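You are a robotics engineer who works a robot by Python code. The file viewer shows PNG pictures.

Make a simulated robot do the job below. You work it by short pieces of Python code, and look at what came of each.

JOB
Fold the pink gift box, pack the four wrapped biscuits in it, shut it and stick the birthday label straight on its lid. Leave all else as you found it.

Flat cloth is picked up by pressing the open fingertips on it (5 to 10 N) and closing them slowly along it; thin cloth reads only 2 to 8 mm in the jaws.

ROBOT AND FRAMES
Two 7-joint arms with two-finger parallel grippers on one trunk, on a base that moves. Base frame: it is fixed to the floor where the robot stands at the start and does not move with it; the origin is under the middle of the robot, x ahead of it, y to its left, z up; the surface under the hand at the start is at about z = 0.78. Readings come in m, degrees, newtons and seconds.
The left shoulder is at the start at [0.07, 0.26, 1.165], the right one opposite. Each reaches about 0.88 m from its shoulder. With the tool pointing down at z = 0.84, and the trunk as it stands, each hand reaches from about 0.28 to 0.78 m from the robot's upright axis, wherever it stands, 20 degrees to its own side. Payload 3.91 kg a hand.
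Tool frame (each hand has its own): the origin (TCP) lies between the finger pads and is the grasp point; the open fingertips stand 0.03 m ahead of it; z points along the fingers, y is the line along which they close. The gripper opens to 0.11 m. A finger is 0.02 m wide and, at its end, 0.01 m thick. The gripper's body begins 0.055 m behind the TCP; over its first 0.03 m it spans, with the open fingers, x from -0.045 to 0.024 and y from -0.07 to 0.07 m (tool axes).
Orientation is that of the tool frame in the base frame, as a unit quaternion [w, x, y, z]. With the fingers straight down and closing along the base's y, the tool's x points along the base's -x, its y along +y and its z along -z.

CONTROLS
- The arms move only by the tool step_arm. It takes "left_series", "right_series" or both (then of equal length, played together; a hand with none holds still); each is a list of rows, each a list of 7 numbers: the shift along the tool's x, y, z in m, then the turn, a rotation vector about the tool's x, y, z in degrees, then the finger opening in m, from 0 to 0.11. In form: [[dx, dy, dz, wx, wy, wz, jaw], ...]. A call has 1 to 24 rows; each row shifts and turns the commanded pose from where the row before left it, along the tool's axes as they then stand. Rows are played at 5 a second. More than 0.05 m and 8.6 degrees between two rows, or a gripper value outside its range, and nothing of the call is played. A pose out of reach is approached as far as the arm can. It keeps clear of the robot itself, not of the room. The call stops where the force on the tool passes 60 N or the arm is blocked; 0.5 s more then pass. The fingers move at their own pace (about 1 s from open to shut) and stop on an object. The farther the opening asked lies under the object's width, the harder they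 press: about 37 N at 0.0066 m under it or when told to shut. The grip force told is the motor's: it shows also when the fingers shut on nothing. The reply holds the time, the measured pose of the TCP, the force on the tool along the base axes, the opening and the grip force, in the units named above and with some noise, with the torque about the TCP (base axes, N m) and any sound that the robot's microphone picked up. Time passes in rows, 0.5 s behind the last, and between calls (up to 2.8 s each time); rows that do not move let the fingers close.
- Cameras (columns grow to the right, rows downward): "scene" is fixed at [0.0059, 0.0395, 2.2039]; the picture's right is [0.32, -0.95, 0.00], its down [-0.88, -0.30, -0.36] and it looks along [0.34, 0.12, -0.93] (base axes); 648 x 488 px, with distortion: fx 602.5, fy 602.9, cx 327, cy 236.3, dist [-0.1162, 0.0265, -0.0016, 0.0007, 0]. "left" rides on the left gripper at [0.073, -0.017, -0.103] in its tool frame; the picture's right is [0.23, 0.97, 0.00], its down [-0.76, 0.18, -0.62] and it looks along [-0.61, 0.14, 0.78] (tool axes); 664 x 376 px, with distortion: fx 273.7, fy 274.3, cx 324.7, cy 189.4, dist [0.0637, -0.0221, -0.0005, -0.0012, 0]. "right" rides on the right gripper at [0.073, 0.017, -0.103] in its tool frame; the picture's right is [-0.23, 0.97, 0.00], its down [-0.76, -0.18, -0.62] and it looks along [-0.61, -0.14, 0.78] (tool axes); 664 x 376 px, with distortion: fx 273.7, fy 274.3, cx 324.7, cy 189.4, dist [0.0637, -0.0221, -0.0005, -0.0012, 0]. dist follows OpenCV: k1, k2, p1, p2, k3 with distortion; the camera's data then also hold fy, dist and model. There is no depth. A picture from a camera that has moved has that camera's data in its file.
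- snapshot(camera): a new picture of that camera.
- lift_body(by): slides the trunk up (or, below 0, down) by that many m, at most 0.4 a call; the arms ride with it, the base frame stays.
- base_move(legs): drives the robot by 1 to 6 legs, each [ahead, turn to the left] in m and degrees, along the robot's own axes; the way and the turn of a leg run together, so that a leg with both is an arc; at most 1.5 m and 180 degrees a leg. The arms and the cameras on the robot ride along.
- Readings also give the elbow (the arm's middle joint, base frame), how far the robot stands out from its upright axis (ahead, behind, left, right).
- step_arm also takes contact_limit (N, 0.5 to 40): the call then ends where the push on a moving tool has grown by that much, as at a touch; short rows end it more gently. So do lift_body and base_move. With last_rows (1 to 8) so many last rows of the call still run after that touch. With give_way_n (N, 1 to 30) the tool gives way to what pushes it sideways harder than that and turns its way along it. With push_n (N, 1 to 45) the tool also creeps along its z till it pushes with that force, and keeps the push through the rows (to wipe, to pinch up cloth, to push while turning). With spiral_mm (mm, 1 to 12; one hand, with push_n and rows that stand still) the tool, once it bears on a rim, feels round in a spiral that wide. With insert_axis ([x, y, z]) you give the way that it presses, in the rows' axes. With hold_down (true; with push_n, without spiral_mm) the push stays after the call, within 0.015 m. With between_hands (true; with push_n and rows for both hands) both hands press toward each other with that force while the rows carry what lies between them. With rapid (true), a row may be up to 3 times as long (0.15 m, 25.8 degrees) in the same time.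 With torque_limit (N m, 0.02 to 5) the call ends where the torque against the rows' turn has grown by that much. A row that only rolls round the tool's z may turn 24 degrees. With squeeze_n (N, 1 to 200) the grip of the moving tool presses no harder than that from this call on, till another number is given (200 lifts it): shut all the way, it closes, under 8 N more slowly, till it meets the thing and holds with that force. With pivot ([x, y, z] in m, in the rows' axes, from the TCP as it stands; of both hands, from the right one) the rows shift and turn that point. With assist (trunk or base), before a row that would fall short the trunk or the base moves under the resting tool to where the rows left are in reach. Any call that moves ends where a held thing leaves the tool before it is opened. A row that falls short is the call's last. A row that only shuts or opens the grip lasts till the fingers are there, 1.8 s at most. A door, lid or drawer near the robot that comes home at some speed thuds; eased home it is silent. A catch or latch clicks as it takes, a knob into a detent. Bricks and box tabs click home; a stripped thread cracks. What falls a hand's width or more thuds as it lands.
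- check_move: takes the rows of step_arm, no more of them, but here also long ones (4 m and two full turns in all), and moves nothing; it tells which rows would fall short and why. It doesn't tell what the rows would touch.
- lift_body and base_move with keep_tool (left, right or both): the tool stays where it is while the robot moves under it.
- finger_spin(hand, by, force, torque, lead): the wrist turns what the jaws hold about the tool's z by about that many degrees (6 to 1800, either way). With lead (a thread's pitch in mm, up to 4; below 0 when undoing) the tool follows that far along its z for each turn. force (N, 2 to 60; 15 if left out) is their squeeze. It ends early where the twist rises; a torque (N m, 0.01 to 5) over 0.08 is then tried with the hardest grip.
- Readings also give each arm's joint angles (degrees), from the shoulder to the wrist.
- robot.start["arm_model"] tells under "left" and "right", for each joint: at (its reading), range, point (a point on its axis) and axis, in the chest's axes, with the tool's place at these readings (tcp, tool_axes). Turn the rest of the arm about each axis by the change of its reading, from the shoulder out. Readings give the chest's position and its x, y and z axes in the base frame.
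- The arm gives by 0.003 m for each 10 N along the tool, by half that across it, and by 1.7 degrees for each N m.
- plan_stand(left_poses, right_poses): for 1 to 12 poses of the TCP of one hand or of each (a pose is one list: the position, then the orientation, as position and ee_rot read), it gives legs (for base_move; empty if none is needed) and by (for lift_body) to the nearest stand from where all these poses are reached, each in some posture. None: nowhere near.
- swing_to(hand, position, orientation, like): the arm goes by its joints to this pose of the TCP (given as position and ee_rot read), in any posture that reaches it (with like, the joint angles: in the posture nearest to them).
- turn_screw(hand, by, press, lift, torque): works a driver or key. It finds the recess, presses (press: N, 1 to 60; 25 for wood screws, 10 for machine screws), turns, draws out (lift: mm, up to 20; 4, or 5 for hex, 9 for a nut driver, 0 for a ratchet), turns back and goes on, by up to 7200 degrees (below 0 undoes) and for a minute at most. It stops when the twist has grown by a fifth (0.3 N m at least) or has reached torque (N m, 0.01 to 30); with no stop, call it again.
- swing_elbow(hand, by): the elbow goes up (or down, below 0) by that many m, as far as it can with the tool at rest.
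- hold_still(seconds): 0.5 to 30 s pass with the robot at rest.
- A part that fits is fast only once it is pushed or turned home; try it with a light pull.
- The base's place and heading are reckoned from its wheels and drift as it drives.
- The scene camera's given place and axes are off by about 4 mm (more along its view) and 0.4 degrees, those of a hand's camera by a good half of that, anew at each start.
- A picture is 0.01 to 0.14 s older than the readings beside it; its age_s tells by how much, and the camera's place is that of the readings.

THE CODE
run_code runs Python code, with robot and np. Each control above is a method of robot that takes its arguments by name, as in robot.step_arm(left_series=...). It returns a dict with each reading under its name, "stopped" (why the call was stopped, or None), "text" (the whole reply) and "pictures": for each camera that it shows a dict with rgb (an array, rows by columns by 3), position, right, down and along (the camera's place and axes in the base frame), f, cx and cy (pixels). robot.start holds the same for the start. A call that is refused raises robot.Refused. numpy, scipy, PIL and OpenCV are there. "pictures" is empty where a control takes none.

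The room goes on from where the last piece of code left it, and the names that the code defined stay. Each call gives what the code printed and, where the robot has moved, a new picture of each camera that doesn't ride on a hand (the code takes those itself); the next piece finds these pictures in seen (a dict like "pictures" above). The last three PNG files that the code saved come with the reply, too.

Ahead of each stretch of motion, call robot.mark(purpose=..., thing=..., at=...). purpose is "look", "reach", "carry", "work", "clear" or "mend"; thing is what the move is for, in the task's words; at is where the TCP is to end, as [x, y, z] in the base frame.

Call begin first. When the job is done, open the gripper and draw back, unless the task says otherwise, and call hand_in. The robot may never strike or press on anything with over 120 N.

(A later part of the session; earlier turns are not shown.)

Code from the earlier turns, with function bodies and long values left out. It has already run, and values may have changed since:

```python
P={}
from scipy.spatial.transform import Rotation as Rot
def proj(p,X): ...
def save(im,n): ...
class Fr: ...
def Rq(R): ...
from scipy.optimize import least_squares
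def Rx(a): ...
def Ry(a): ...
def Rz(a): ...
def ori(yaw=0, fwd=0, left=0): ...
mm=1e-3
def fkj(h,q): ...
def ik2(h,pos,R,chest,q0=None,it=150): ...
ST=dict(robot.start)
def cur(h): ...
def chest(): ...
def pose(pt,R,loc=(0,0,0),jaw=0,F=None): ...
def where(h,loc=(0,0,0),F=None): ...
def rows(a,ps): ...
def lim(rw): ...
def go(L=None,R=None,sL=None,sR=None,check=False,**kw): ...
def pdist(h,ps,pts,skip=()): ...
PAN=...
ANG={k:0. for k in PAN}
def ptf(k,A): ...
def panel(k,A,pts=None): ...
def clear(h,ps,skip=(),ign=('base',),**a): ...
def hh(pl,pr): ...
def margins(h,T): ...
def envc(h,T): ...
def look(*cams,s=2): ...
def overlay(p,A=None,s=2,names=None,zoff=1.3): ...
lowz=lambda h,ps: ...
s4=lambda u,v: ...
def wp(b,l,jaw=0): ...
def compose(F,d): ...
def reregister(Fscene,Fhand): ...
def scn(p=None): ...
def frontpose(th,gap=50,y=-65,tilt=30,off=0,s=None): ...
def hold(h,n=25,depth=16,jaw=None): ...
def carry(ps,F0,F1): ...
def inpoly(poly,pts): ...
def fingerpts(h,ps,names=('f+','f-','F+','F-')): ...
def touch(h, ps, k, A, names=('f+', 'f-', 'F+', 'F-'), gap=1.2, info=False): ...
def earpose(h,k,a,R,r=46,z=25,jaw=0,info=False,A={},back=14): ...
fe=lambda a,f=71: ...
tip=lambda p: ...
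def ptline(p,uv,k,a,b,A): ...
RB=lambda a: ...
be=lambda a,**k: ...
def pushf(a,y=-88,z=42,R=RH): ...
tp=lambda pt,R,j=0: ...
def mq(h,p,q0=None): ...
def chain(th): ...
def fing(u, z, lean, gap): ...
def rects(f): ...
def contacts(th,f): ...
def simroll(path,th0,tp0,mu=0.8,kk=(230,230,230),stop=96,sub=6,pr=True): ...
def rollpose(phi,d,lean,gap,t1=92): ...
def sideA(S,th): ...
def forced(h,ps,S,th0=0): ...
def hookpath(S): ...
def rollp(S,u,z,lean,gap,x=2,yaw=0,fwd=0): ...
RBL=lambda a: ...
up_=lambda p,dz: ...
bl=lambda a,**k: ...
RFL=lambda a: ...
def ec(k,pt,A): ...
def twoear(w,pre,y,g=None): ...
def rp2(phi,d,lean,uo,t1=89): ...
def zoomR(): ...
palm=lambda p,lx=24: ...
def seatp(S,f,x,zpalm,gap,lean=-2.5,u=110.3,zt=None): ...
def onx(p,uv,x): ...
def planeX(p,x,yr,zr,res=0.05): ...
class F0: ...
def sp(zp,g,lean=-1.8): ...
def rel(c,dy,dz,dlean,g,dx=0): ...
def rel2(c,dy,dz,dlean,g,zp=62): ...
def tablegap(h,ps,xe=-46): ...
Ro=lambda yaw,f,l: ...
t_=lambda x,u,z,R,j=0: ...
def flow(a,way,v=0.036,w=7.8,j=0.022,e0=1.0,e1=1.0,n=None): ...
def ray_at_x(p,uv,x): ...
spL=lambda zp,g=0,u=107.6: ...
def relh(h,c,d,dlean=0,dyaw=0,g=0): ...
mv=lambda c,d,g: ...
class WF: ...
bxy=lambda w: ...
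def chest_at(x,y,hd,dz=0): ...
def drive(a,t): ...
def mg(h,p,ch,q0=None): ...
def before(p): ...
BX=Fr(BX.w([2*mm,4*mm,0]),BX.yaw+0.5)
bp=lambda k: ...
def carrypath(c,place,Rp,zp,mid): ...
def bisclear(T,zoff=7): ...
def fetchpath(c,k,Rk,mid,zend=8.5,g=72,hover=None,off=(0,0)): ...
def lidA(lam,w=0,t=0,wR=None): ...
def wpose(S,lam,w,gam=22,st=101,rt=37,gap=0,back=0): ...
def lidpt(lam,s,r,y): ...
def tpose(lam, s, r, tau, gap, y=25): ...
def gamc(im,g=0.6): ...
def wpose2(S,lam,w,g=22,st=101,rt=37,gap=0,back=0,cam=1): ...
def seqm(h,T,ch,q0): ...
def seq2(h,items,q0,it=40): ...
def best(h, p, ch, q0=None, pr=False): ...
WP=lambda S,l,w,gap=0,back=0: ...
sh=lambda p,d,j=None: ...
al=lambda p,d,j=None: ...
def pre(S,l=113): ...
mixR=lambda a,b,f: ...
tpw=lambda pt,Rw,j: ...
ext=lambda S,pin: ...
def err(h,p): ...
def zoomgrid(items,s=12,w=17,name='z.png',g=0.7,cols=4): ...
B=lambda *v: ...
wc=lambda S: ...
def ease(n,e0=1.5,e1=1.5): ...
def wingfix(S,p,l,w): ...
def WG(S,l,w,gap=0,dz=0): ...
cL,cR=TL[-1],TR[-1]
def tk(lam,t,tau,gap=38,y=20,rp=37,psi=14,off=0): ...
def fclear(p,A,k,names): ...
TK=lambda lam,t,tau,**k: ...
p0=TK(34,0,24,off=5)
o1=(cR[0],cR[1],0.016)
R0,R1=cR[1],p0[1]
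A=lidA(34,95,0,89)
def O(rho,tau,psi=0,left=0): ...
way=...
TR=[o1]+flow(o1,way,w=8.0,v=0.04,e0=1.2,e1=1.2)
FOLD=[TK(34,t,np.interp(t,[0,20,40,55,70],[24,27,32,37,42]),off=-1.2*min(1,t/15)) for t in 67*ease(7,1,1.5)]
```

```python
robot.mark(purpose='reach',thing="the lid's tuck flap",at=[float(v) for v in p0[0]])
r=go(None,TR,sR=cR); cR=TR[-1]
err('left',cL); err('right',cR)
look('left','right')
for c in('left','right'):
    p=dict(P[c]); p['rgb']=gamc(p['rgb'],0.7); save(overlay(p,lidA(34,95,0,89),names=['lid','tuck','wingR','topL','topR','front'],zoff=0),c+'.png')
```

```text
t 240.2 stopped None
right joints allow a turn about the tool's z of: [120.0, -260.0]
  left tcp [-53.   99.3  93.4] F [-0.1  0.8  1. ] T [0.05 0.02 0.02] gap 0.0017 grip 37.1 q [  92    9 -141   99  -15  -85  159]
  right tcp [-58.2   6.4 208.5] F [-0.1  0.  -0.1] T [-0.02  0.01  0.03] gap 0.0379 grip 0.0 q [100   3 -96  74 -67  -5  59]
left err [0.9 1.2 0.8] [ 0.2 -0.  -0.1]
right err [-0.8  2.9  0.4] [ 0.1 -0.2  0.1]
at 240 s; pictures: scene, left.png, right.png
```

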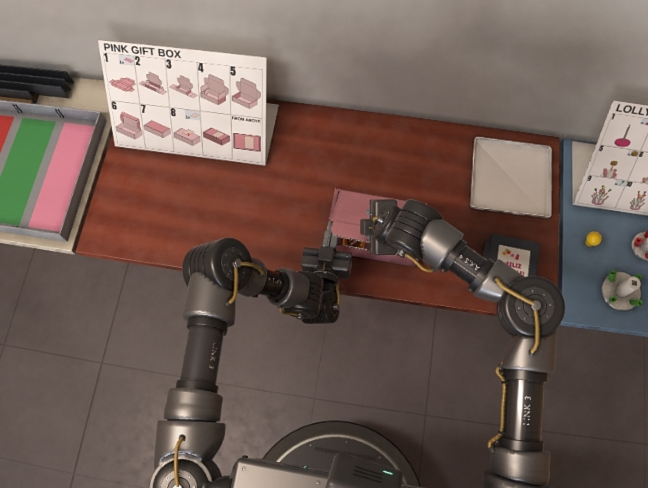

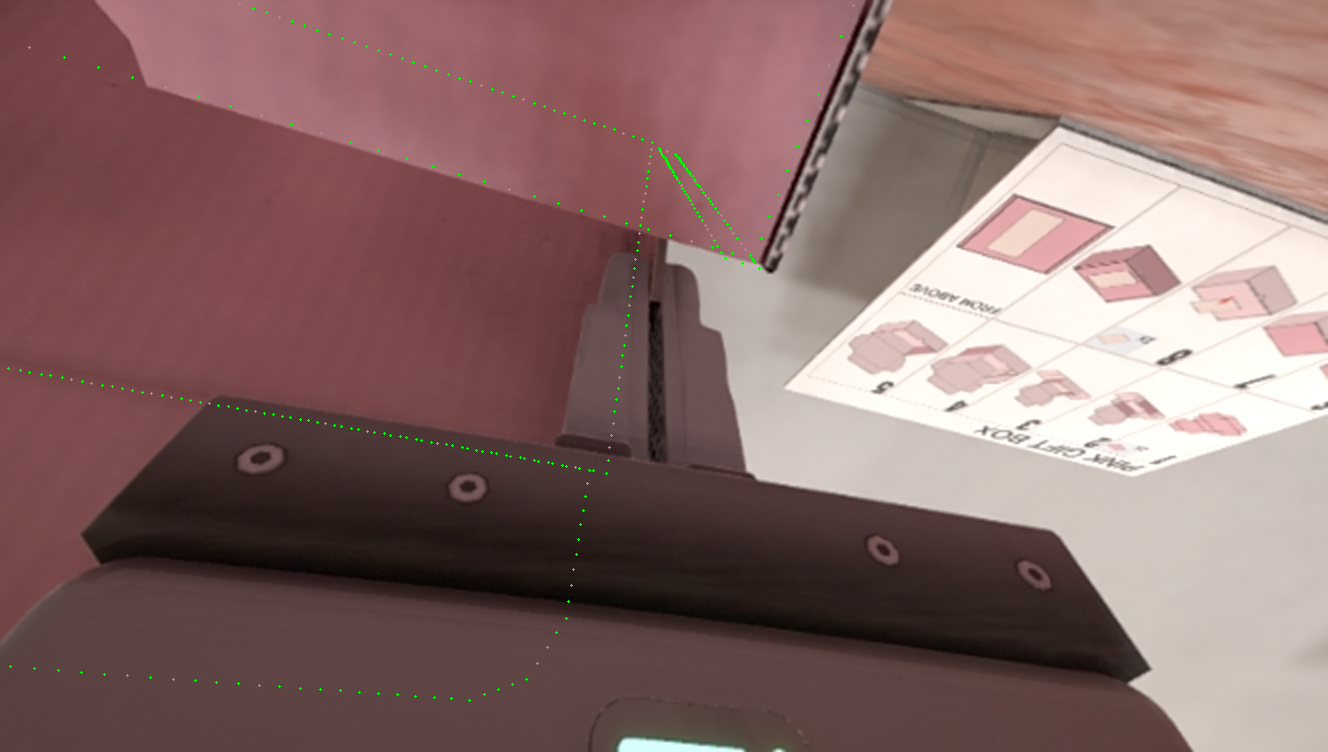

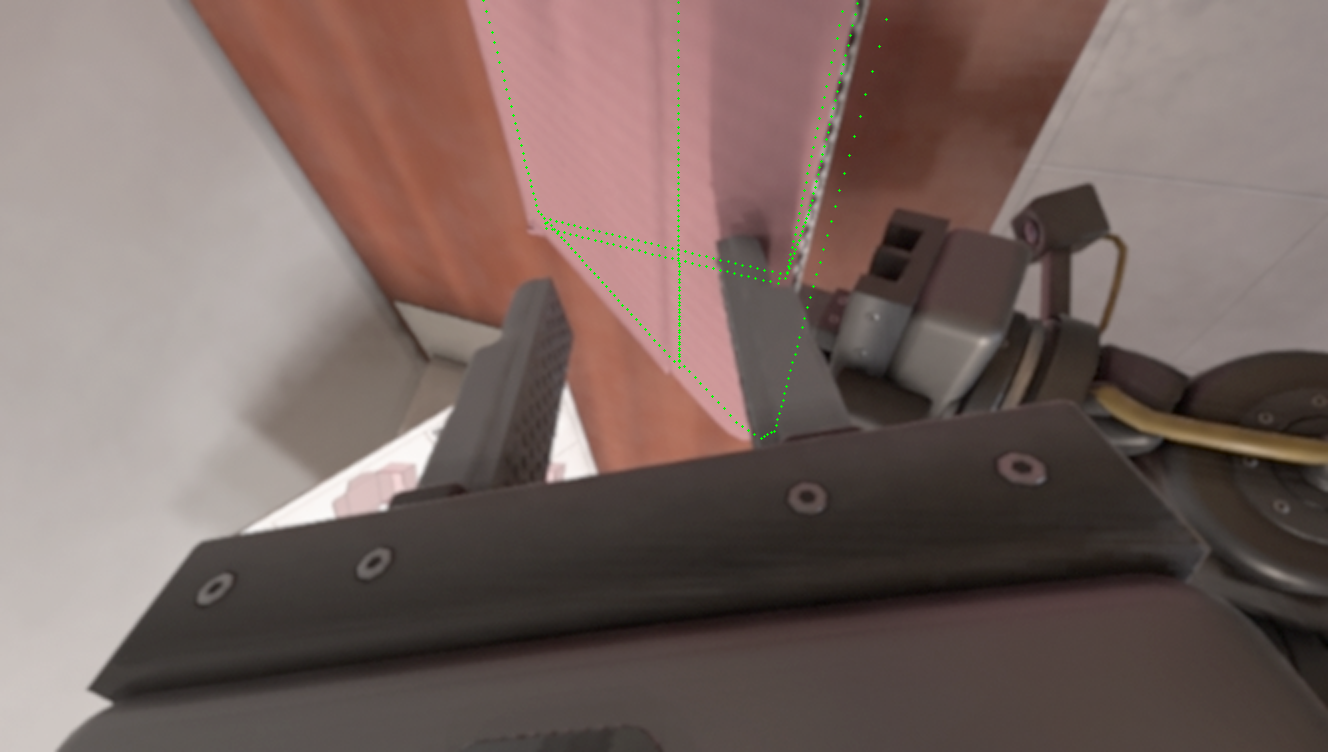

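```python
def fpt(h,loc):
    c=cur(h); return (c[0]+c[1]@(np.array(loc,float)*mm))[None]
g=cur('right')[2]*500; gl=cur('left')[2]*500
it=[(P['right'],fpt('right',l),str(np.round(l))) for l in([10,g,30],[10,-g,30],[-10,-g,30],[10,g+14,3])]
it+=[(P['left'],fpt('left',l),str(np.round(l))) for l in([10,gl,30],[10,gl+14,3])]
A=dict(ANG,**lidA(34,95,0,89))
it+=[(P['right'],panel('lid',A,np.array([[273,102,-1.3]])),'lid corner'),(P['right'],B(73.5,113.2,65.5),'backtop')]
zoomgrid(it)
```

```text
at 240 s; pictures: z.png
```

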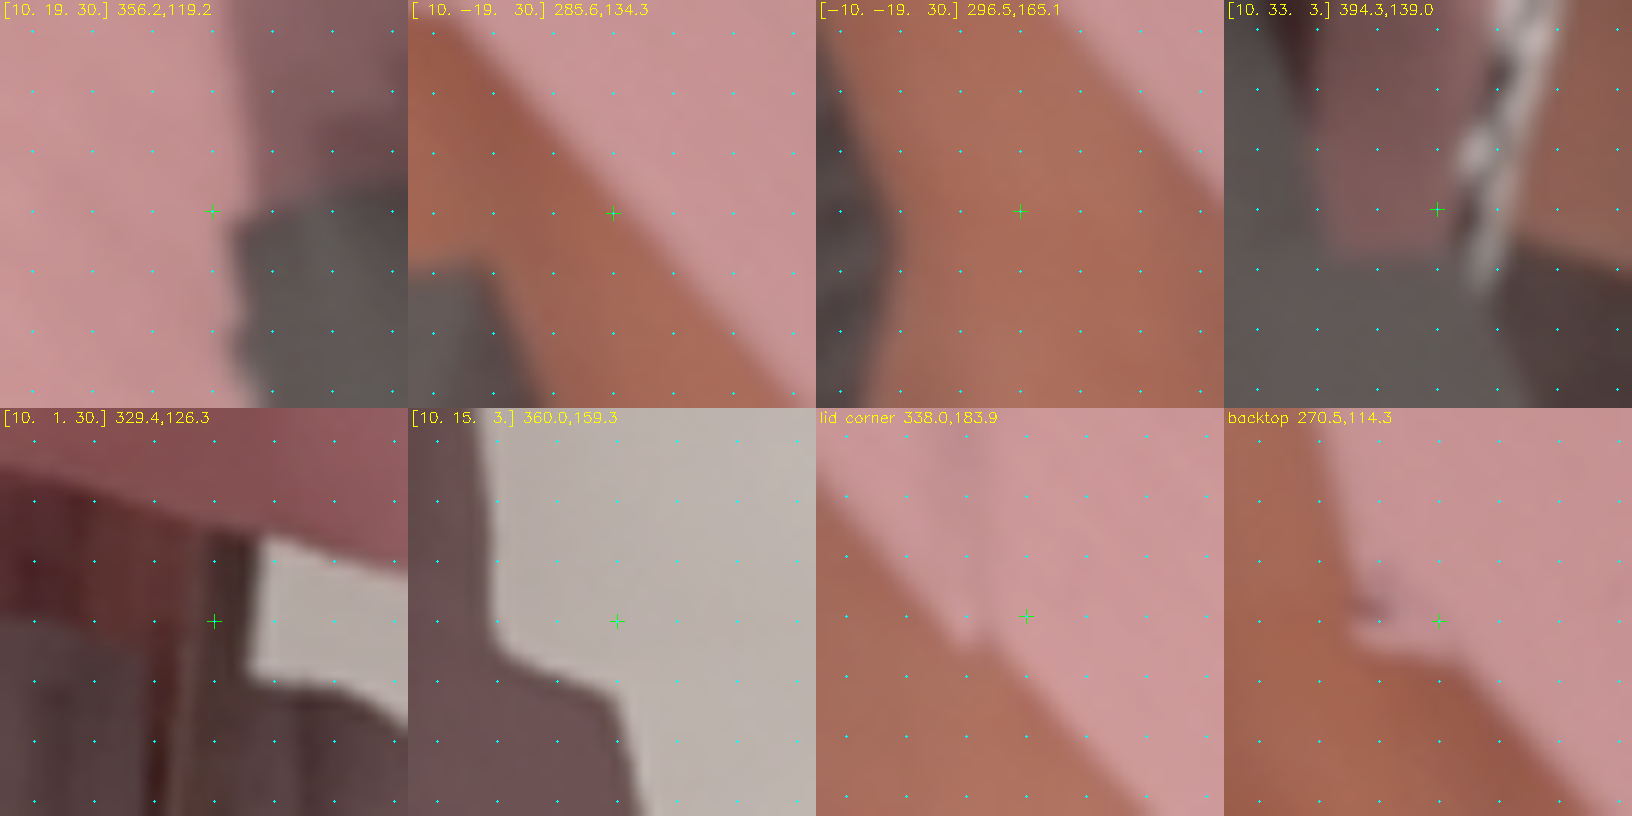

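```python
FOLD=[sh(TK(34,t,np.interp(t,[0,20,40,55,70],[24,27,32,37,42]),off=-1.2*min(1,t/15)),(0.8,0,0)) for t in 66*ease(8,1.5,1.5)]
print(lim(rows(cR,FOLD)),[hh(cL,p)[0] for p in FOLD])
robot.mark(purpose='work',thing="bend the lid's tuck flap",at=[float(v) for v in FOLD[-1][0]])
r=go(None,FOLD,sR=cR); cR=FOLD[-1]
err('left',cL); err('right',cR)
look('left','right')
for c in('left','right'):
    p=dict(P[c]); p['rgb']=gamc(p['rgb'],0.7); save(overlay(p,lidA(34,95,66,89),names=['lid','tuck','topL','topR','front'],zoff=-1.3 if c=='right' else 0),c+'.png')
```

```text
(np.float64(0.0077), np.float64(3.38)) [np.float64(31.7), np.float64(26.6), np.float64(23.2), np.float64(22.1), np.float64(22.0), np.float64(22.4), np.float64(20.2), np.float64(17.4)]
t 242.3 stopped None
right joints allow a turn about the tool's z of: [120.0, -260.0]
  left tcp [-54.4 100.2  94.7] F [-1.7 -1.1 -5. ] T [ 0.05 -0.38 -0.04] gap 0.0017 grip 37.1 q [  92    8 -141   99  -15  -86  160]
  right tcp [-78.    2.8 163.8] F [1.7 1.4 6.7] T [ 0.03 -0.08  0.  ] gap 0.037 grip 0.1 q [  94    9 -100   94  -56  -33   67]
left err [-0.5  1.9  2.5] [ 0.1 -0.7 -0.3]
right err [-0.5  2.   4.4] [ 0.3 -0.7 -0. ]
at 242 s; pictures: scene, left.png, right.png
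```

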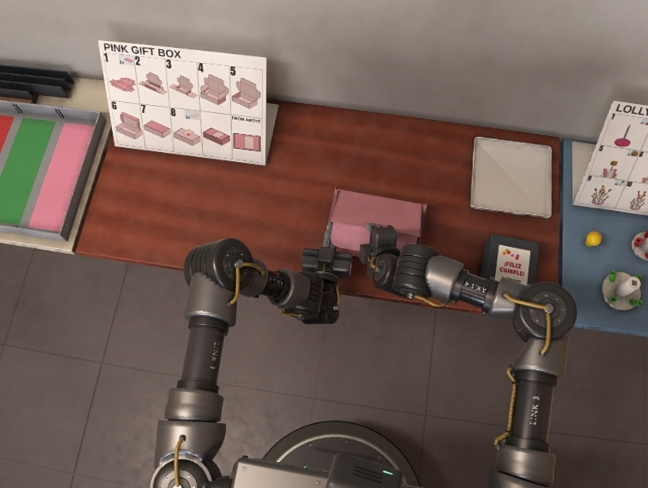

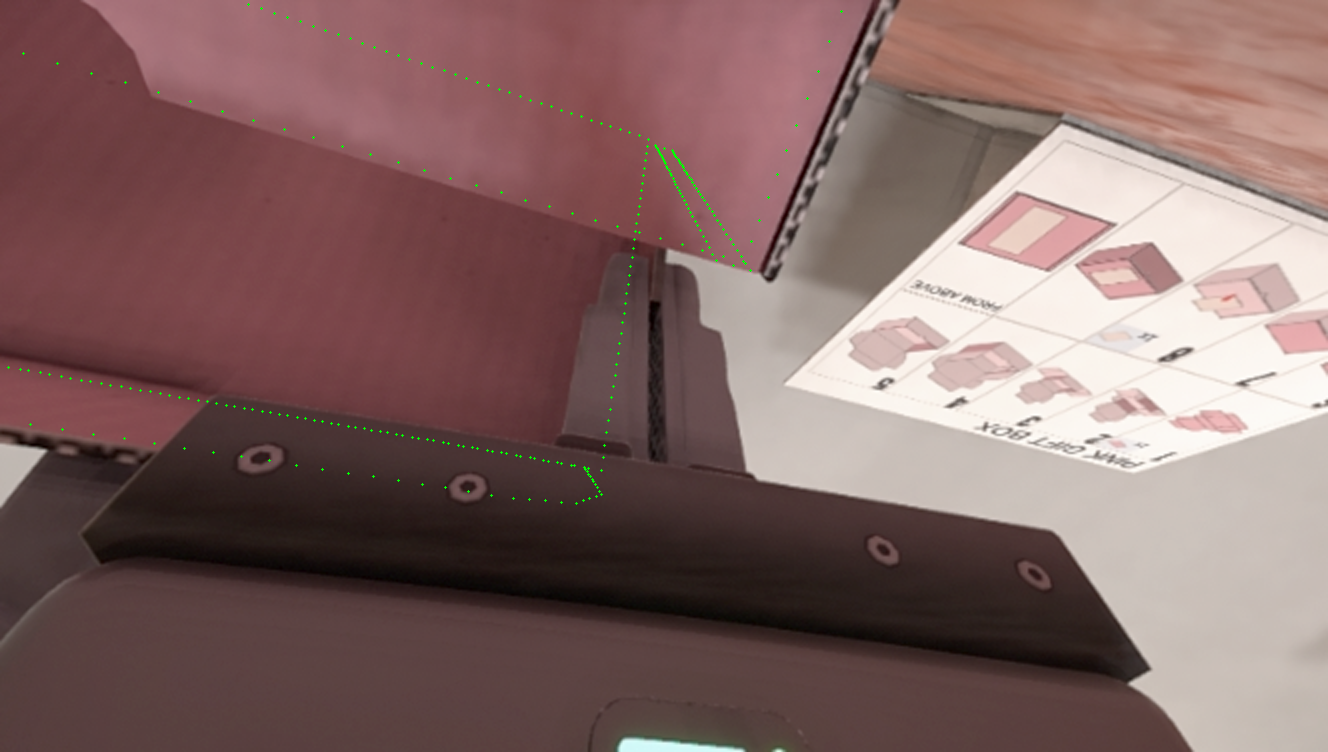

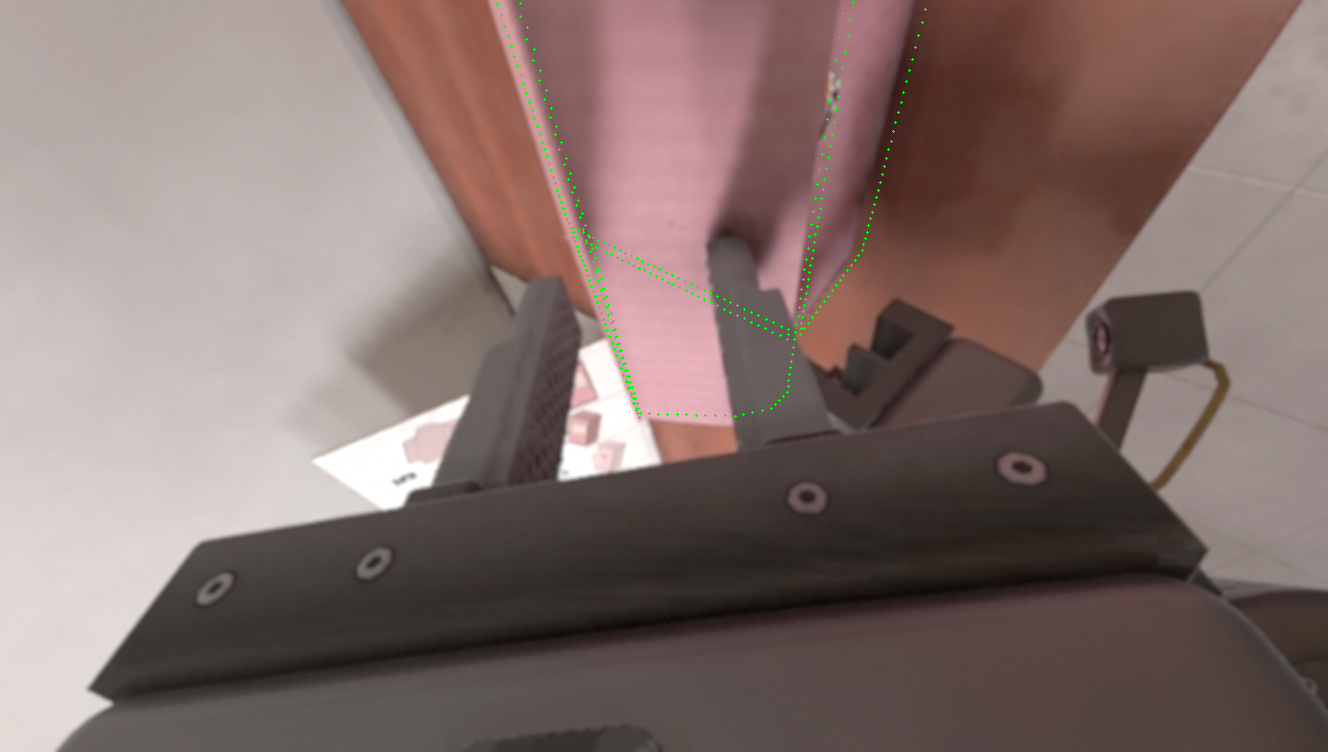

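```python
oL=sh(cL,(0,3.5,0),10)
RH=Rx(-11)@ori(-90,0,0)
hp=tp((-6,117,66+9),RH,88)
R0=cL[1]
way=[tpw((-52,106,92),R0,12),tp((-68,130,104),O(-16,78,-3),20),tp((-60,146,118),O(-45,66,-6),36),tp((-42,146,120),O(-70,46,-6,-5),56),tp((-22,136,106),O(-85,22,-3,-10),76),hp]
TL=[oL]+flow(oL,way,w=8.0,v=0.04,e0=1.2,e1=1.5)
A=lidA(33,89,62,89)
for i,p in enumerate(TL): print(i,tip(p),clear('left',p,**A),hh(p,cR)[0],lowz('left',p))
print(envc('left',TL),margins('left',TL))
r=go(TL+[sh(hp,(0,0,-14))],None,sL=cL,check=True)
```

```text
0 [-24. 103.  88.] [(2.0, 'F-', 'tuck'), (3.1, 'f+', 'wingL')] 19.7 12.9
1 [-43. 105.  90.] [(2.7, 'f-', 'wingL'), (2.9, 'F-', 'tuck')] 17.4 15.3
2 [-59. 109.  95.] [(2.9, 'F-', 'tuck'), (11.4, 'f-', 'wingL')] 21.7 20.8
3 [-66. 120.  99.] [(7.9, 'F-', 'tuck'), (19.3, 'f-', 'wingL')] 30.9 24.4
4 [-68. 129. 103.] [(15.6, 'f-', 'tuck'), (24.4, 'f-', 'sideL')] 40.2 29.8
5 [-67. 134. 107.] [(17.8, 'f-', 'tuck'), (25.9, 'f-', 'wingL')] 45.3 39.9
6 [-65. 139. 111.] [(20.3, 'f-', 'tuck'), (27.1, 'f-', 'wingL')] 50.2 52.4
7 [-63. 143. 115.] [(23.0, 'f-', 'tuck'), (28.3, 'f-', 'wingL')] 54.8 66.3
8 [-61. 146. 118.] [(25.4, 'f-', 'tuck'), (29.1, 'f-', 'wingL')] 58.9 80.4
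9 [-58. 146. 119.] [(26.9, 'f-', 'tuck'), (29.5, 'f-', 'wingL')] 63.0 93.7
10 [-54. 147. 119.] [(28.3, 'f-', 'tuck'), (29.4, 'f-', 'wingL')] 67.5 93.1
11 [-48. 147. 120.] [(29.1, 'f-', 'wingL'), (29.6, 'f-', 'tuck')] 71.1 92.9
12 [-43. 146. 120.] [(29.1, 'f-', 'wingL'), (31.0, 'f-', 'tuck')] 74.3 92.9
13 [-37. 145. 119.] [(28.1, 'f-', 'wingL'), (31.2, 'f-', 'tuck')] 77.1 92.8
14 [-31. 142. 115.] [(25.8, 'f-', 'wingL'), (30.7, 'f-', 'tuck')] 78.6 91.0
15 [-25. 138. 109.] [(23.1, 'f-', 'wingL'), (29.6, 'f-', 'sideL')] 79.2 88.4
16 [-19. 133. 102.] [(19.4, 'f-', 'wingL'), (26.3, 'f-', 'sideL')] 78.2 86.1
17 [-13. 127.  92.] [(13.3, 'f-', 'wingL'), (17.8, 'f+', 'lid')] 75.4 81.5
18 [ -8. 120.  80.] [(6.8, 'f-', 'wingL'), (8.7, 'f+', 'lid')] 70.9 75.5
19 [ -6. 117.  75.] [(5.1, 'f-', 'wingL'), (6.0, 'f+', 'lid')] 67.8 73.1
(210.3, 'card', 19) ([5, 6, 6, 4, 0, -3, -10, -17, -17, -12, 0, 19, 32, 36, 33, 31, 30, 27, 22, 14], array([  95.,   -1., -132.,   33.,  -59.,   46.,   45.]))
left_series 21 (np.float64(0.0191), np.float64(7.69))
left hand would fall short: row 7, 8, 9, 10, 11, 12, 13, 14, 15, 16, 17, 18, 19, 20, 21 (row 7: joint 3, 7 at its end (1 is at the shoulder); short by 0.009 m and 8.0 degrees; another posture of the arm reaches the last pose; with assist the robot looks for a place from which the rows are in reach)
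at 242 s; pictures: scene
```

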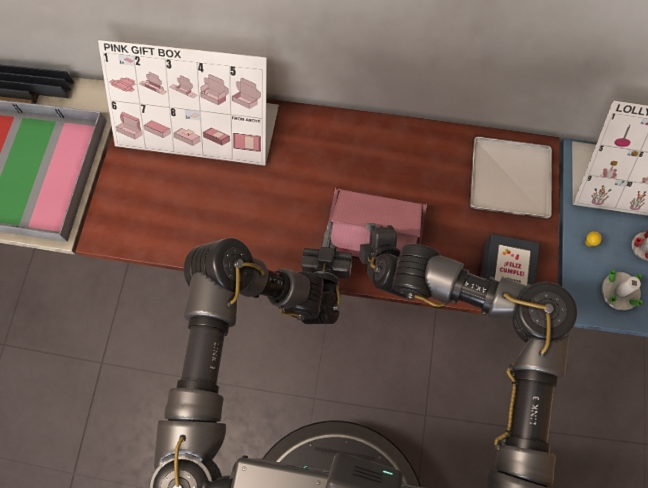

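```python
def tryL(way,pr=True):
    TL=[oL]+flow(oL,way,w=8.1,v=0.04,e0=1.2,e1=1.5)
    if pr:
        for i,p in enumerate(TL): print(i,tip(p),clear('left',p,**A)[:1],hh(p,cR)[0],lowz('left',p))
    print(len(TL),margins('left',TL))
    r=go(TL+[sh(hp,(0,0,-14))],None,sL=cL,check=True); return TL
way=[tpw((-52,106,92),R0,12),tp((-66,128,102),O(-14,80,-8),18),tp((-54,142,114),O(-48,72,-18),32),tp((-40,144,118),O(-72,50,-20,-2),54),tp((-22,136,106),O(-82,24,-10,-9),76),hp]
TL=tryL(way)
```

```text
0 [-24. 103.  88.] [(2.0, 'F-', 'tuck')] 19.7 12.9
1 [-43. 105.  90.] [(2.7, 'f-', 'wingL')] 17.5 15.4
2 [-59. 109.  95.] [(3.5, 'F-', 'tuck')] 24.2 19.2
3 [-64. 119.  98.] [(9.1, 'F-', 'tuck')] 36.5 20.5
4 [-66. 127. 102.] [(16.5, 'f-', 'tuck')] 48.2 23.5
5 [-65. 132. 104.] [(18.6, 'f-', 'tuck')] 55.2 28.5
6 [-63. 135. 107.] [(20.9, 'f-', 'tuck')] 62.2 35.7
7 [-60. 138. 110.] [(23.5, 'f-', 'tuck')] 69.6 44.6
8 [-57. 140. 112.] [(25.7, 'f-', 'wingL')] 77.2 55.2
9 [-54. 142. 114.] [(26.1, 'f-', 'wingL')] 85.0 67.1
10 [-51. 143. 115.] [(27.2, 'f-', 'wingL')] 89.6 85.7
11 [-48. 144. 117.] [(28.9, 'f-', 'wingL')] 93.8 89.4
12 [-45. 144. 118.] [(30.7, 'f-', 'wingL')] 97.9 89.4
13 [-41. 144. 118.] [(32.0, 'f-', 'wingL')] 101.5 89.5
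14 [-36. 143. 117.] [(31.4, 'f-', 'wingL')] 98.8 89.5
15 [-30. 141. 113.] [(29.0, 'f-', 'wingL')] 94.2 88.2
16 [-24. 137. 108.] [(25.6, 'f-', 'wingL')] 88.9 86.7
17 [-19. 133. 102.] [(21.3, 'f-', 'wingL')] 84.2 85.2
18 [-13. 127.  92.] [(14.5, 'f-', 'wingL')] 78.7 81.0
19 [ -8. 120.  80.] [(7.2, 'f-', 'wingL')] 71.4 75.4
20 [ -6. 117.  75.] [(5.1, 'f-', 'wingL')] 67.8 73.1
21 ([5, 6, 3, -4, -14, -22, -99, -99, -99, -99, -99, -99, -99, -99, -99, -99, -99, -99, -99, -99, -99], array([ 100.,  -46., -172.,  110., -109., -117.,  197.]))
left_series 22 (np.float64(0.0193), np.float64(7.8))
left hand would fall short: row 5, 6, 7, 8, 9, 10, 11, 12, 13, 14, 15, 16, 17, 18, 19, 20, 21, 22 (row 5: joint 3, 7 at its end (1 is at the shoulder); short by 0.012 m and 8.0 degrees; another posture of the arm reaches the last pose; with assist the robot looks for a place from which the rows are in reach)
at 242 s; pictures: scene
```

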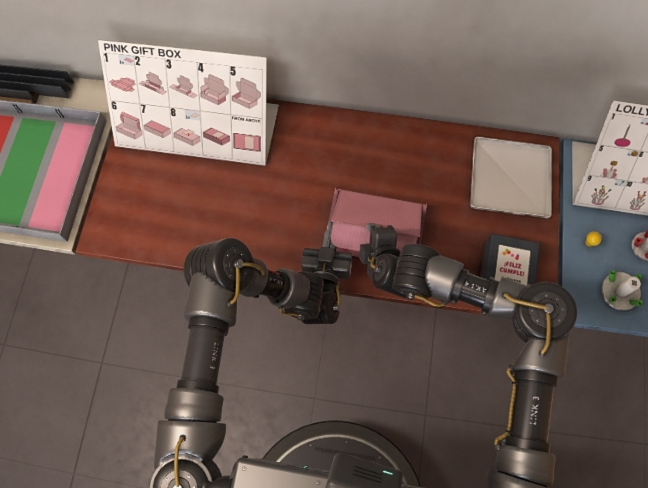

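```python
ch=chest(); qL=np.array(ST['left_joint angles'],float)
def fkp(h,q,j=0):
    p,R,_,_=fkj(h,q); co,cR_=chest(); return (cR_@p+co,cR_@R,j*mm)
def eul(p):
    R=BX.R.T@p[1]; z=R[:,2]; tau=np.degrees(np.arccos(-z[2])); psi=np.degrees(np.arctan2(z[1],z[0])); Rr=(Rz(psi)@ori(0,tau,0)).T@R; return np.round([-np.degrees(np.arctan2(Rr[1,0],Rr[0,0])),tau,psi])
print(eul(tp((0,0,0),O(-40,60,-10))))
w1=tpw((-56,110,93),R0,12)
q1=ik2('left',w1[0],w1[1],ch,q0=qL,it=16)[0]; print(qL,q1.round(0))
qe=best('left',hp,ch,[95,-1,-132,33,-59,46,45]); print(qe)
for f in np.linspace(0,1,9):
    q=q1+(qe[1]-q1)*f; p=fkp('left',q,20); print(round(f,2),tip(p),eul(p),q.round(0))
for nm,p in dict(roll=tp(tip(w1),BX.R.T@R0@Rz(10)),pitch=tp(tip(w1),Ry(10)@BX.R.T@R0),yawin=tp(tip(w1),Rz(-10)@BX.R.T@R0),out=sh(w1,(0,25,0)),up=sh(w1,(0,0,25)),fw=sh(w1,(25,0,0))).items():
    print(nm,eul(p),(ik2('left',p[0],p[1],ch,q0=q1,it=15)[0]-q1).round(0))
```

```text
[-40.  60. -10.]
[  92.3    8.  -141.4   98.8  -15.   -85.9  159.6] [  92.   11. -140.  106.  -16.  -91.  159.]
(16, array([  93.,   -3., -130.,   26.,  -65.,   46.,   38.]))
0.0 [-56. 110.  93.] [ 4. 81.  2.] [  92.   11. -140.  106.  -16.  -91.  159.]
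0.12 [-13. 102.  62.] [-16.  73.   1.] [  92.    9. -139.   96.  -22.  -74.  144.]
0.25 [ 21. 107.  37.] [-35.  63.   2.] [  92.    7. -138.   86.  -28.  -57.  129.]
0.38 [ 43. 122.  19.] [-53.  53.   6.] [  92.    6. -136.   76.  -34.  -40.  114.]
0.5 [ 53. 140.  10.] [-70.  43.  11.] [  93.    4. -135.   66.  -40.  -23.   98.]
0.62 [ 48. 154.   9.] [-85.  31.  17.] [  93.    2. -134.   56.  -46.   -5.   83.]
0.75 [ 33. 158.  19.] [-96.  19.  20.] [  93.    0. -133.   46.  -53.   12.   68.]
0.88 [ 12. 147.  39.] [-84.   8.   0.] [  93.   -1. -131.   36.  -59.   29.   53.]
1.0 [ -8. 121.  71.] [  2.  11. -92.] [  93.   -3. -130.   26.  -65.   46.   38.]
roll [-6. 81.  2.] [-0.  0.  1. -0. -4. -0. -7.]
pitch [ 4. 71.  2.] [ -6.  11.  19.   3.  -6.   8. -15.]
yawin [ 4. 81. -8.] [ 10. -15. -25.   2.   6.   5.  22.]
out [ 4. 81.  2.] [ 3. -0. -6.  1.  1.  1.  5.]
up [ 4. 81.  2.] [ 1.  3.  4.  3. -1.  0. -4.]
fw [ 4. 81.  2.] [ 1. -1. -1. -5.  0.  5.  1.]
at 242 s; pictures: none, as the robot has not moved
```

```python
way=[tpw((-50,106,91),R0,12),tp((-58,128,96),O(-6,74,3),16),tp((-42,140,100),O(-24,60,3),26),tp((-28,143,104),O(-50,42,2,-3),48),tp((-16,135,98),O(-74,20,0,-8),72),hp]
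TL=tryL(way)
```

```text
0 [-24. 103.  88.] [(2.0, 'F-', 'tuck')] 19.7 12.9
1 [-43. 105.  90.] [(2.6, 'f-', 'wingL')] 17.7 14.9
2 [-56. 115.  94.] [(3.5, 'F-', 'tuck')] 23.0 25.9
3 [-58. 129.  96.] [(12.0, 'F-', 'tuck')] 31.5 37.0
4 [-53. 135.  98.] [(12.8, 'f-', 'wingL')] 34.0 49.5
5 [-47. 138.  99.] [(13.0, 'f-', 'wingL')] 33.9 63.0
6 [-41. 140. 100.] [(12.5, 'F-', 'tuck')] 33.4 77.5
7 [-37. 142. 102.] [(12.0, 'f-', 'wingL')] 36.3 84.1
8 [-34. 143. 103.] [(11.4, 'f-', 'wingL')] 39.2 84.0
9 [-30. 143. 104.] [(10.8, 'f-', 'wingL')] 40.9 83.9
10 [-27. 143. 104.] [(10.4, 'f-', 'wingL')] 43.4 83.5
11 [-24. 142. 103.] [(9.4, 'f-', 'wingL')] 49.2 83.4
12 [-22. 140. 102.] [(8.6, 'f-', 'wingL')] 54.0 83.1
13 [-19. 138. 100.] [(8.6, 'f-', 'wingL')] 57.7 82.8
14 [-16. 135.  98.] [(9.8, 'f-', 'wingL')] 61.1 82.8
15 [-13. 131.  93.] [(9.5, 'f-', 'wingL')] 65.5 81.9
16 [-10. 125.  86.] [(7.6, 'f-', 'wingL')] 68.5 78.7
17 [ -7. 119.  78.] [(5.6, 'f-', 'wingL')] 69.3 74.6
18 [ -6. 117.  75.] [(5.1, 'f-', 'wingL')] 67.8 73.1
19 ([5, 6, 11, 19, 29, 35, 29, 24, 24, 26, 28, 30, 30, 30, 29, 28, 26, 21, 14], array([  95.,   -1., -132.,   33.,  -59.,   46.,   45.]))
left_series 20 (np.float64(0.0189), np.float64(7.7))
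every row is in reach
at 242 s; pictures: scene
```

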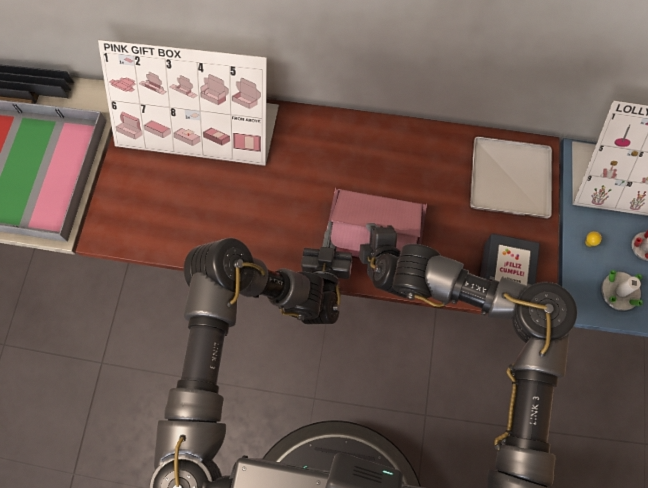

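```python
def dense(T,k=3):
    o=[]
    for a,b in zip(T[:-1],T[1:]):
        for f in np.arange(1,k+1)/k: o.append((a[0]+(b[0]-a[0])*f,mixR(a[1],b[1],f),a[2]+(b[2]-a[2])*f))
    return o
wa=tpw((-44,104,90),R0,11); wb=tpw((-61,105,93),R0,12)
way=[tp((-63,120,95),O(-2,77,3),14),tp((-57,135,97),O(-10,70,3),17),tp((-42,143,101),O(-25,59,3),26),tp((-28,145,104),O(-50,42,2,-3),48),tp((-16,136,98),O(-74,20,0,-8),72),hp]
TL=[oL,wa,wb]+flow(wb,way,w=8.1,v=0.04,e0=0.6,e1=1.5)
D=dense(TL)
print([clear('left',p,**A)[0] for p in D[:18]]); print(min(clear('left',p,**A)[0] for p in D[18:]),min(hh(p,cR)[0] for p in D))
print(len(TL),margins('left',TL))
r=go(TL+[sh(hp,(0,0,-14))],None,sL=cL,check=True)
```

```text
[(2.3, 'F-', 'tuck'), (2.7, 'F-', 'tuck'), (3.1, 'F-', 'tuck'), (3.1, 'F-', 'tuck'), (3.2, 'F-', 'tuck'), (3.3, 'F-', 'tuck'), (3.4, 'F-', 'tuck'), (3.9, 'F-', 'tuck'), (5.7, 'F-', 'tuck'), (8.2, 'F-', 'tuck'), (10.7, 'F-', 'tuck'), (13.3, 'F-', 'tuck'), (14.2, 'F-', 'tuck'), (15.2, 'F-', 'tuck'), (16.2, 'F-', 'tuck'), (15.9, 'f-', 'wingL'), (15.9, 'f-', 'wingL'), (16.2, 'F-', 'tuck')]
(5.1, 'f-', 'wingL') 16.1
20 ([5, 6, 8, 13, 20, 31, 35, 27, 23, 23, 26, 28, 30, 30, 30, 29, 28, 26, 21, 14], array([  95.,   -1., -132.,   33.,  -59.,   46.,   45.]))
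left_series 21 (np.float64(0.0199), np.float64(7.71))
every row is in reach
at 242 s; pictures: scene
```

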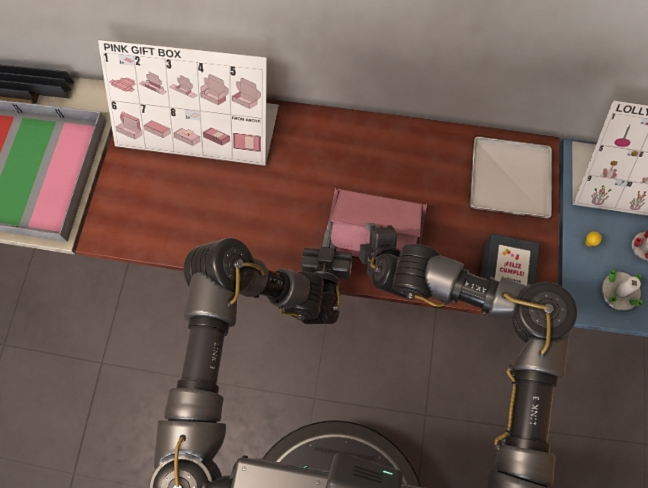

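```python
TL[0]=(cL[0],cL[1],0.009)
robot.mark(purpose='reach',thing="the box's left wall, to hold the box down",at=[float(v) for v in hp[0]])
r=go(TL,None,sL=cL); cL=TL[-1]
err('left',cL); err('right',cR)
look('left','right')
for c in('left','right'):
    p=dict(P[c]); p['rgb']=gamc(p['rgb'],0.7); save(overlay(p,lidA(33,89,62,89),names=['lid','tuck','topL','wingL','sideL','front'],zoff=-1.3),c+'.png')
```

```text
t 247.8 stopped None
left joints allow a turn about the tool's z of: [240.0, -140.0]
  left tcp [ -5.3 123.9 105.8] F [-0.4  0.6  0.3] T [-0.02  0.02 -0.06] gap 0.0883 grip 0.0 q [  92   -5 -131   20  -68   48   34]
  right tcp [-77.9   0.8 161.3] F [-0.8 -0.8  1.7] T [-0.04  0.08 -0.07] gap 0.0382 grip 0.1 q [  94    9 -100   93  -56  -33   67]
left err [0.7 1.2 1.4] [ 0.  -0.2 -0.3]
right err [-0.6 -0.1  1.7] [ 0.1 -0.2  0. ]
at 248 s; pictures: scene, left.png, right.png
```

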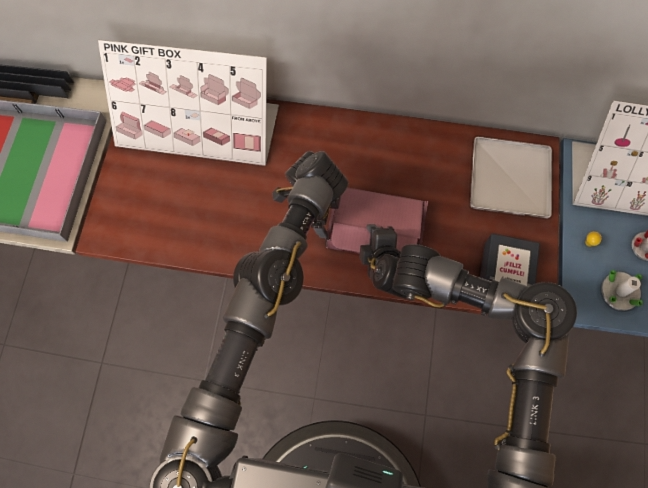

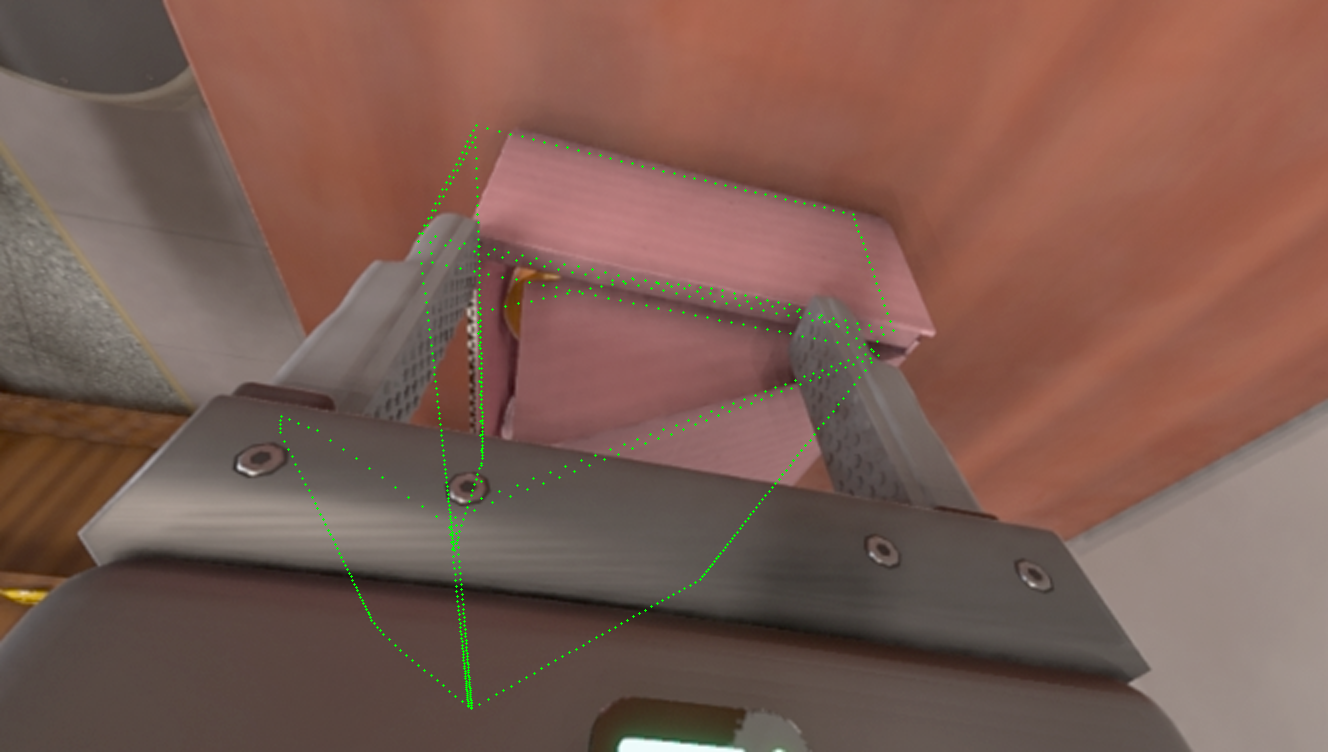

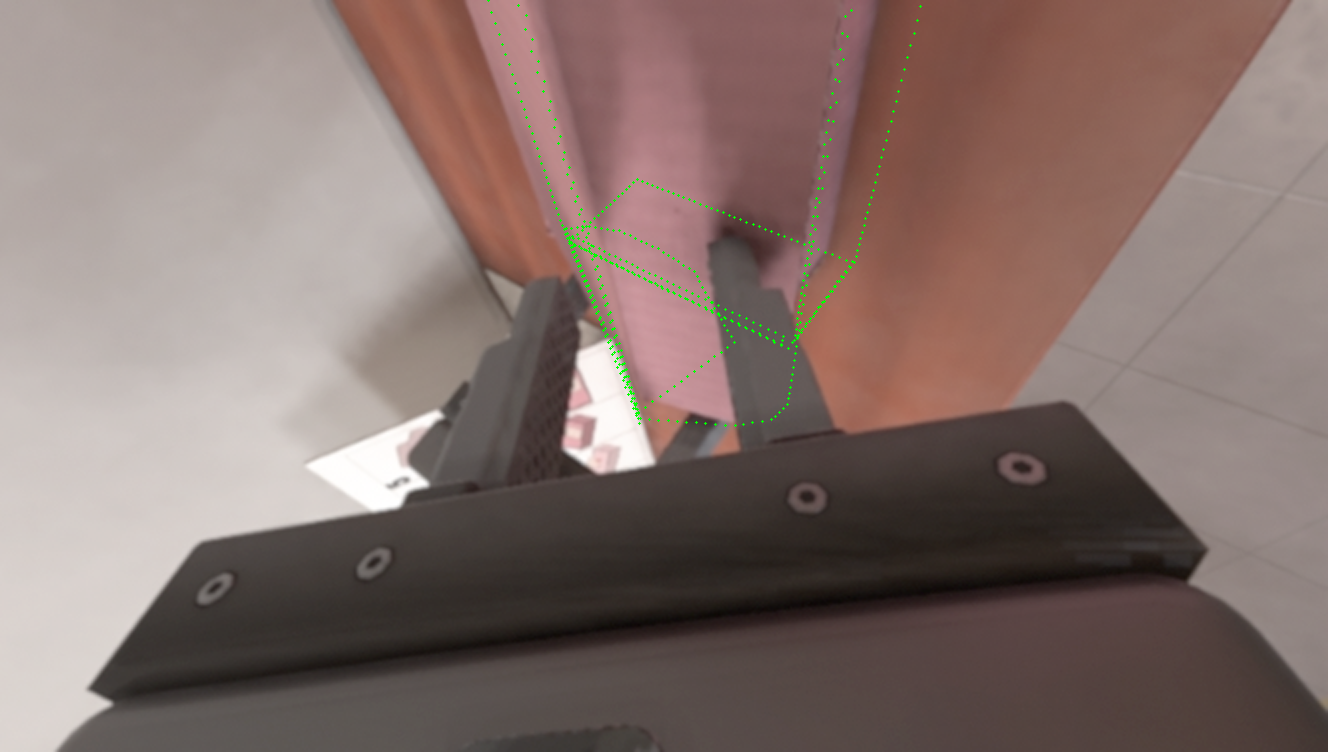

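```python
BXold=BX
pl,pr=P['left'],P['right']
def linres(p,uvs,k,A,a,b,z):
    # pixel distance of observed points from the projected model edge a-b of panel k
    pts=np.c_[np.linspace(a,b,60),np.full(60,z)]; uv=proj(p,panel(k,A,pts)); uv=uv[uv[:,0]>-5000]; o=[]
    for q_ in uvs:
        i=min(np.linalg.norm(uv-q_,axis=1).argmin(),len(uv)-2); d=uv[i+1]-uv[i]; d/=np.linalg.norm(d); e=q_-uv[i]; o.append(d[0]*e[1]-d[1]*e[0])
    return np.array(o)
H=lambda *v:(np.array(v,float).reshape(-1,2)+0.5)/2-0.5
def res(x,B0=BXold):
    global BX
    BX=Fr(B0.w([x[0]*mm,x[1]*mm,0]),B0.yaw+x[2]); A=dict(ANG,**lidA(x[3],89,x[4],89)); bR=np.array([-3.,1.5])
    o=[proj(pl,B(-69.5,113.2,0.5))[0]-H(513,129)[0],proj(pl,B(73.5,113.2,0.5))[0]-H(884,219)[0],proj(pl,B(73.5,113.2,65))[0]-H(935,331)[0],
       linres(pl,H(521,283,517,400),'wingL',A,(249,155),(267,102),-1.3),linres(pl,H(780,388,560,441),'lid',A,(135,102),(273,102),-1.3),
       proj(pr,panel('tuck',A,np.array([[273,97,-1.3]])))[0]+bR-H(641,402)[0],
       linres(pr,H(521,0,590,235)-bR,'lid',A,(273,-102),(273,102),-1.3),linres(pr,H(843,40,815,215)-bR,'tuck',A,(331,-78),(331,78),0),
       linres(pr,H(874,10,832,235)-bR,'base',A,(-69.8,-112),(-69.8,112),-1)]
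    BX=B0
    return np.concatenate(o)
s=least_squares(res,[13,0,0,29,46]); print(s.x.round(1),s.fun.round(1))
BX=Fr(BXold.w([s.x[0]*mm,s.x[1]*mm,0]),BXold.yaw+s.x[2]); LAM,TT=s.x[3:]
for c in('left','right'):
    p=dict(P[c]); p['rgb']=gamc(p['rgb'],0.7); save(overlay(p,lidA(LAM,89,TT,89),s=3,names=['lid','tuck','topL','wingL','sideL','front'],zoff=-1.3)[:750,550:1500],c+'.png')
print(where('left',(0,0,30)),where('left',(-10,48.5,30)),where('left',(-10,-48.5,30)))
Rk,tt=ptf('tuck',dict(ANG,**lidA(LAM,89,TT))); 
for l in((10,19,30),(10,28,30),(-10,19,30),(-10,28,30)): print(((where('right',l)-tt)@Rk-[273,0,0]).round(1))
```

```text
[11.8  2.9  0.3 27.9 51.2] [-2.1 -1.7 -0.1 -3.6 -1.3 -1.1  1.3  0.9  1.2  4.7 -0.2 -0.6  7.   3.
 -3.9 -3.3  2.7  0.5]
[-16.5 115.3  76.4] [ 31.9 105.   78.4] [-65.1 106.   78.1]
[ 33.4  -4.1 -10.8]
[41.9 -4.9 -8.1]
[ 36.8  14.9 -15.9]
[ 45.3  14.1 -13.1]
at 248 s; pictures: left.png, right.png
```

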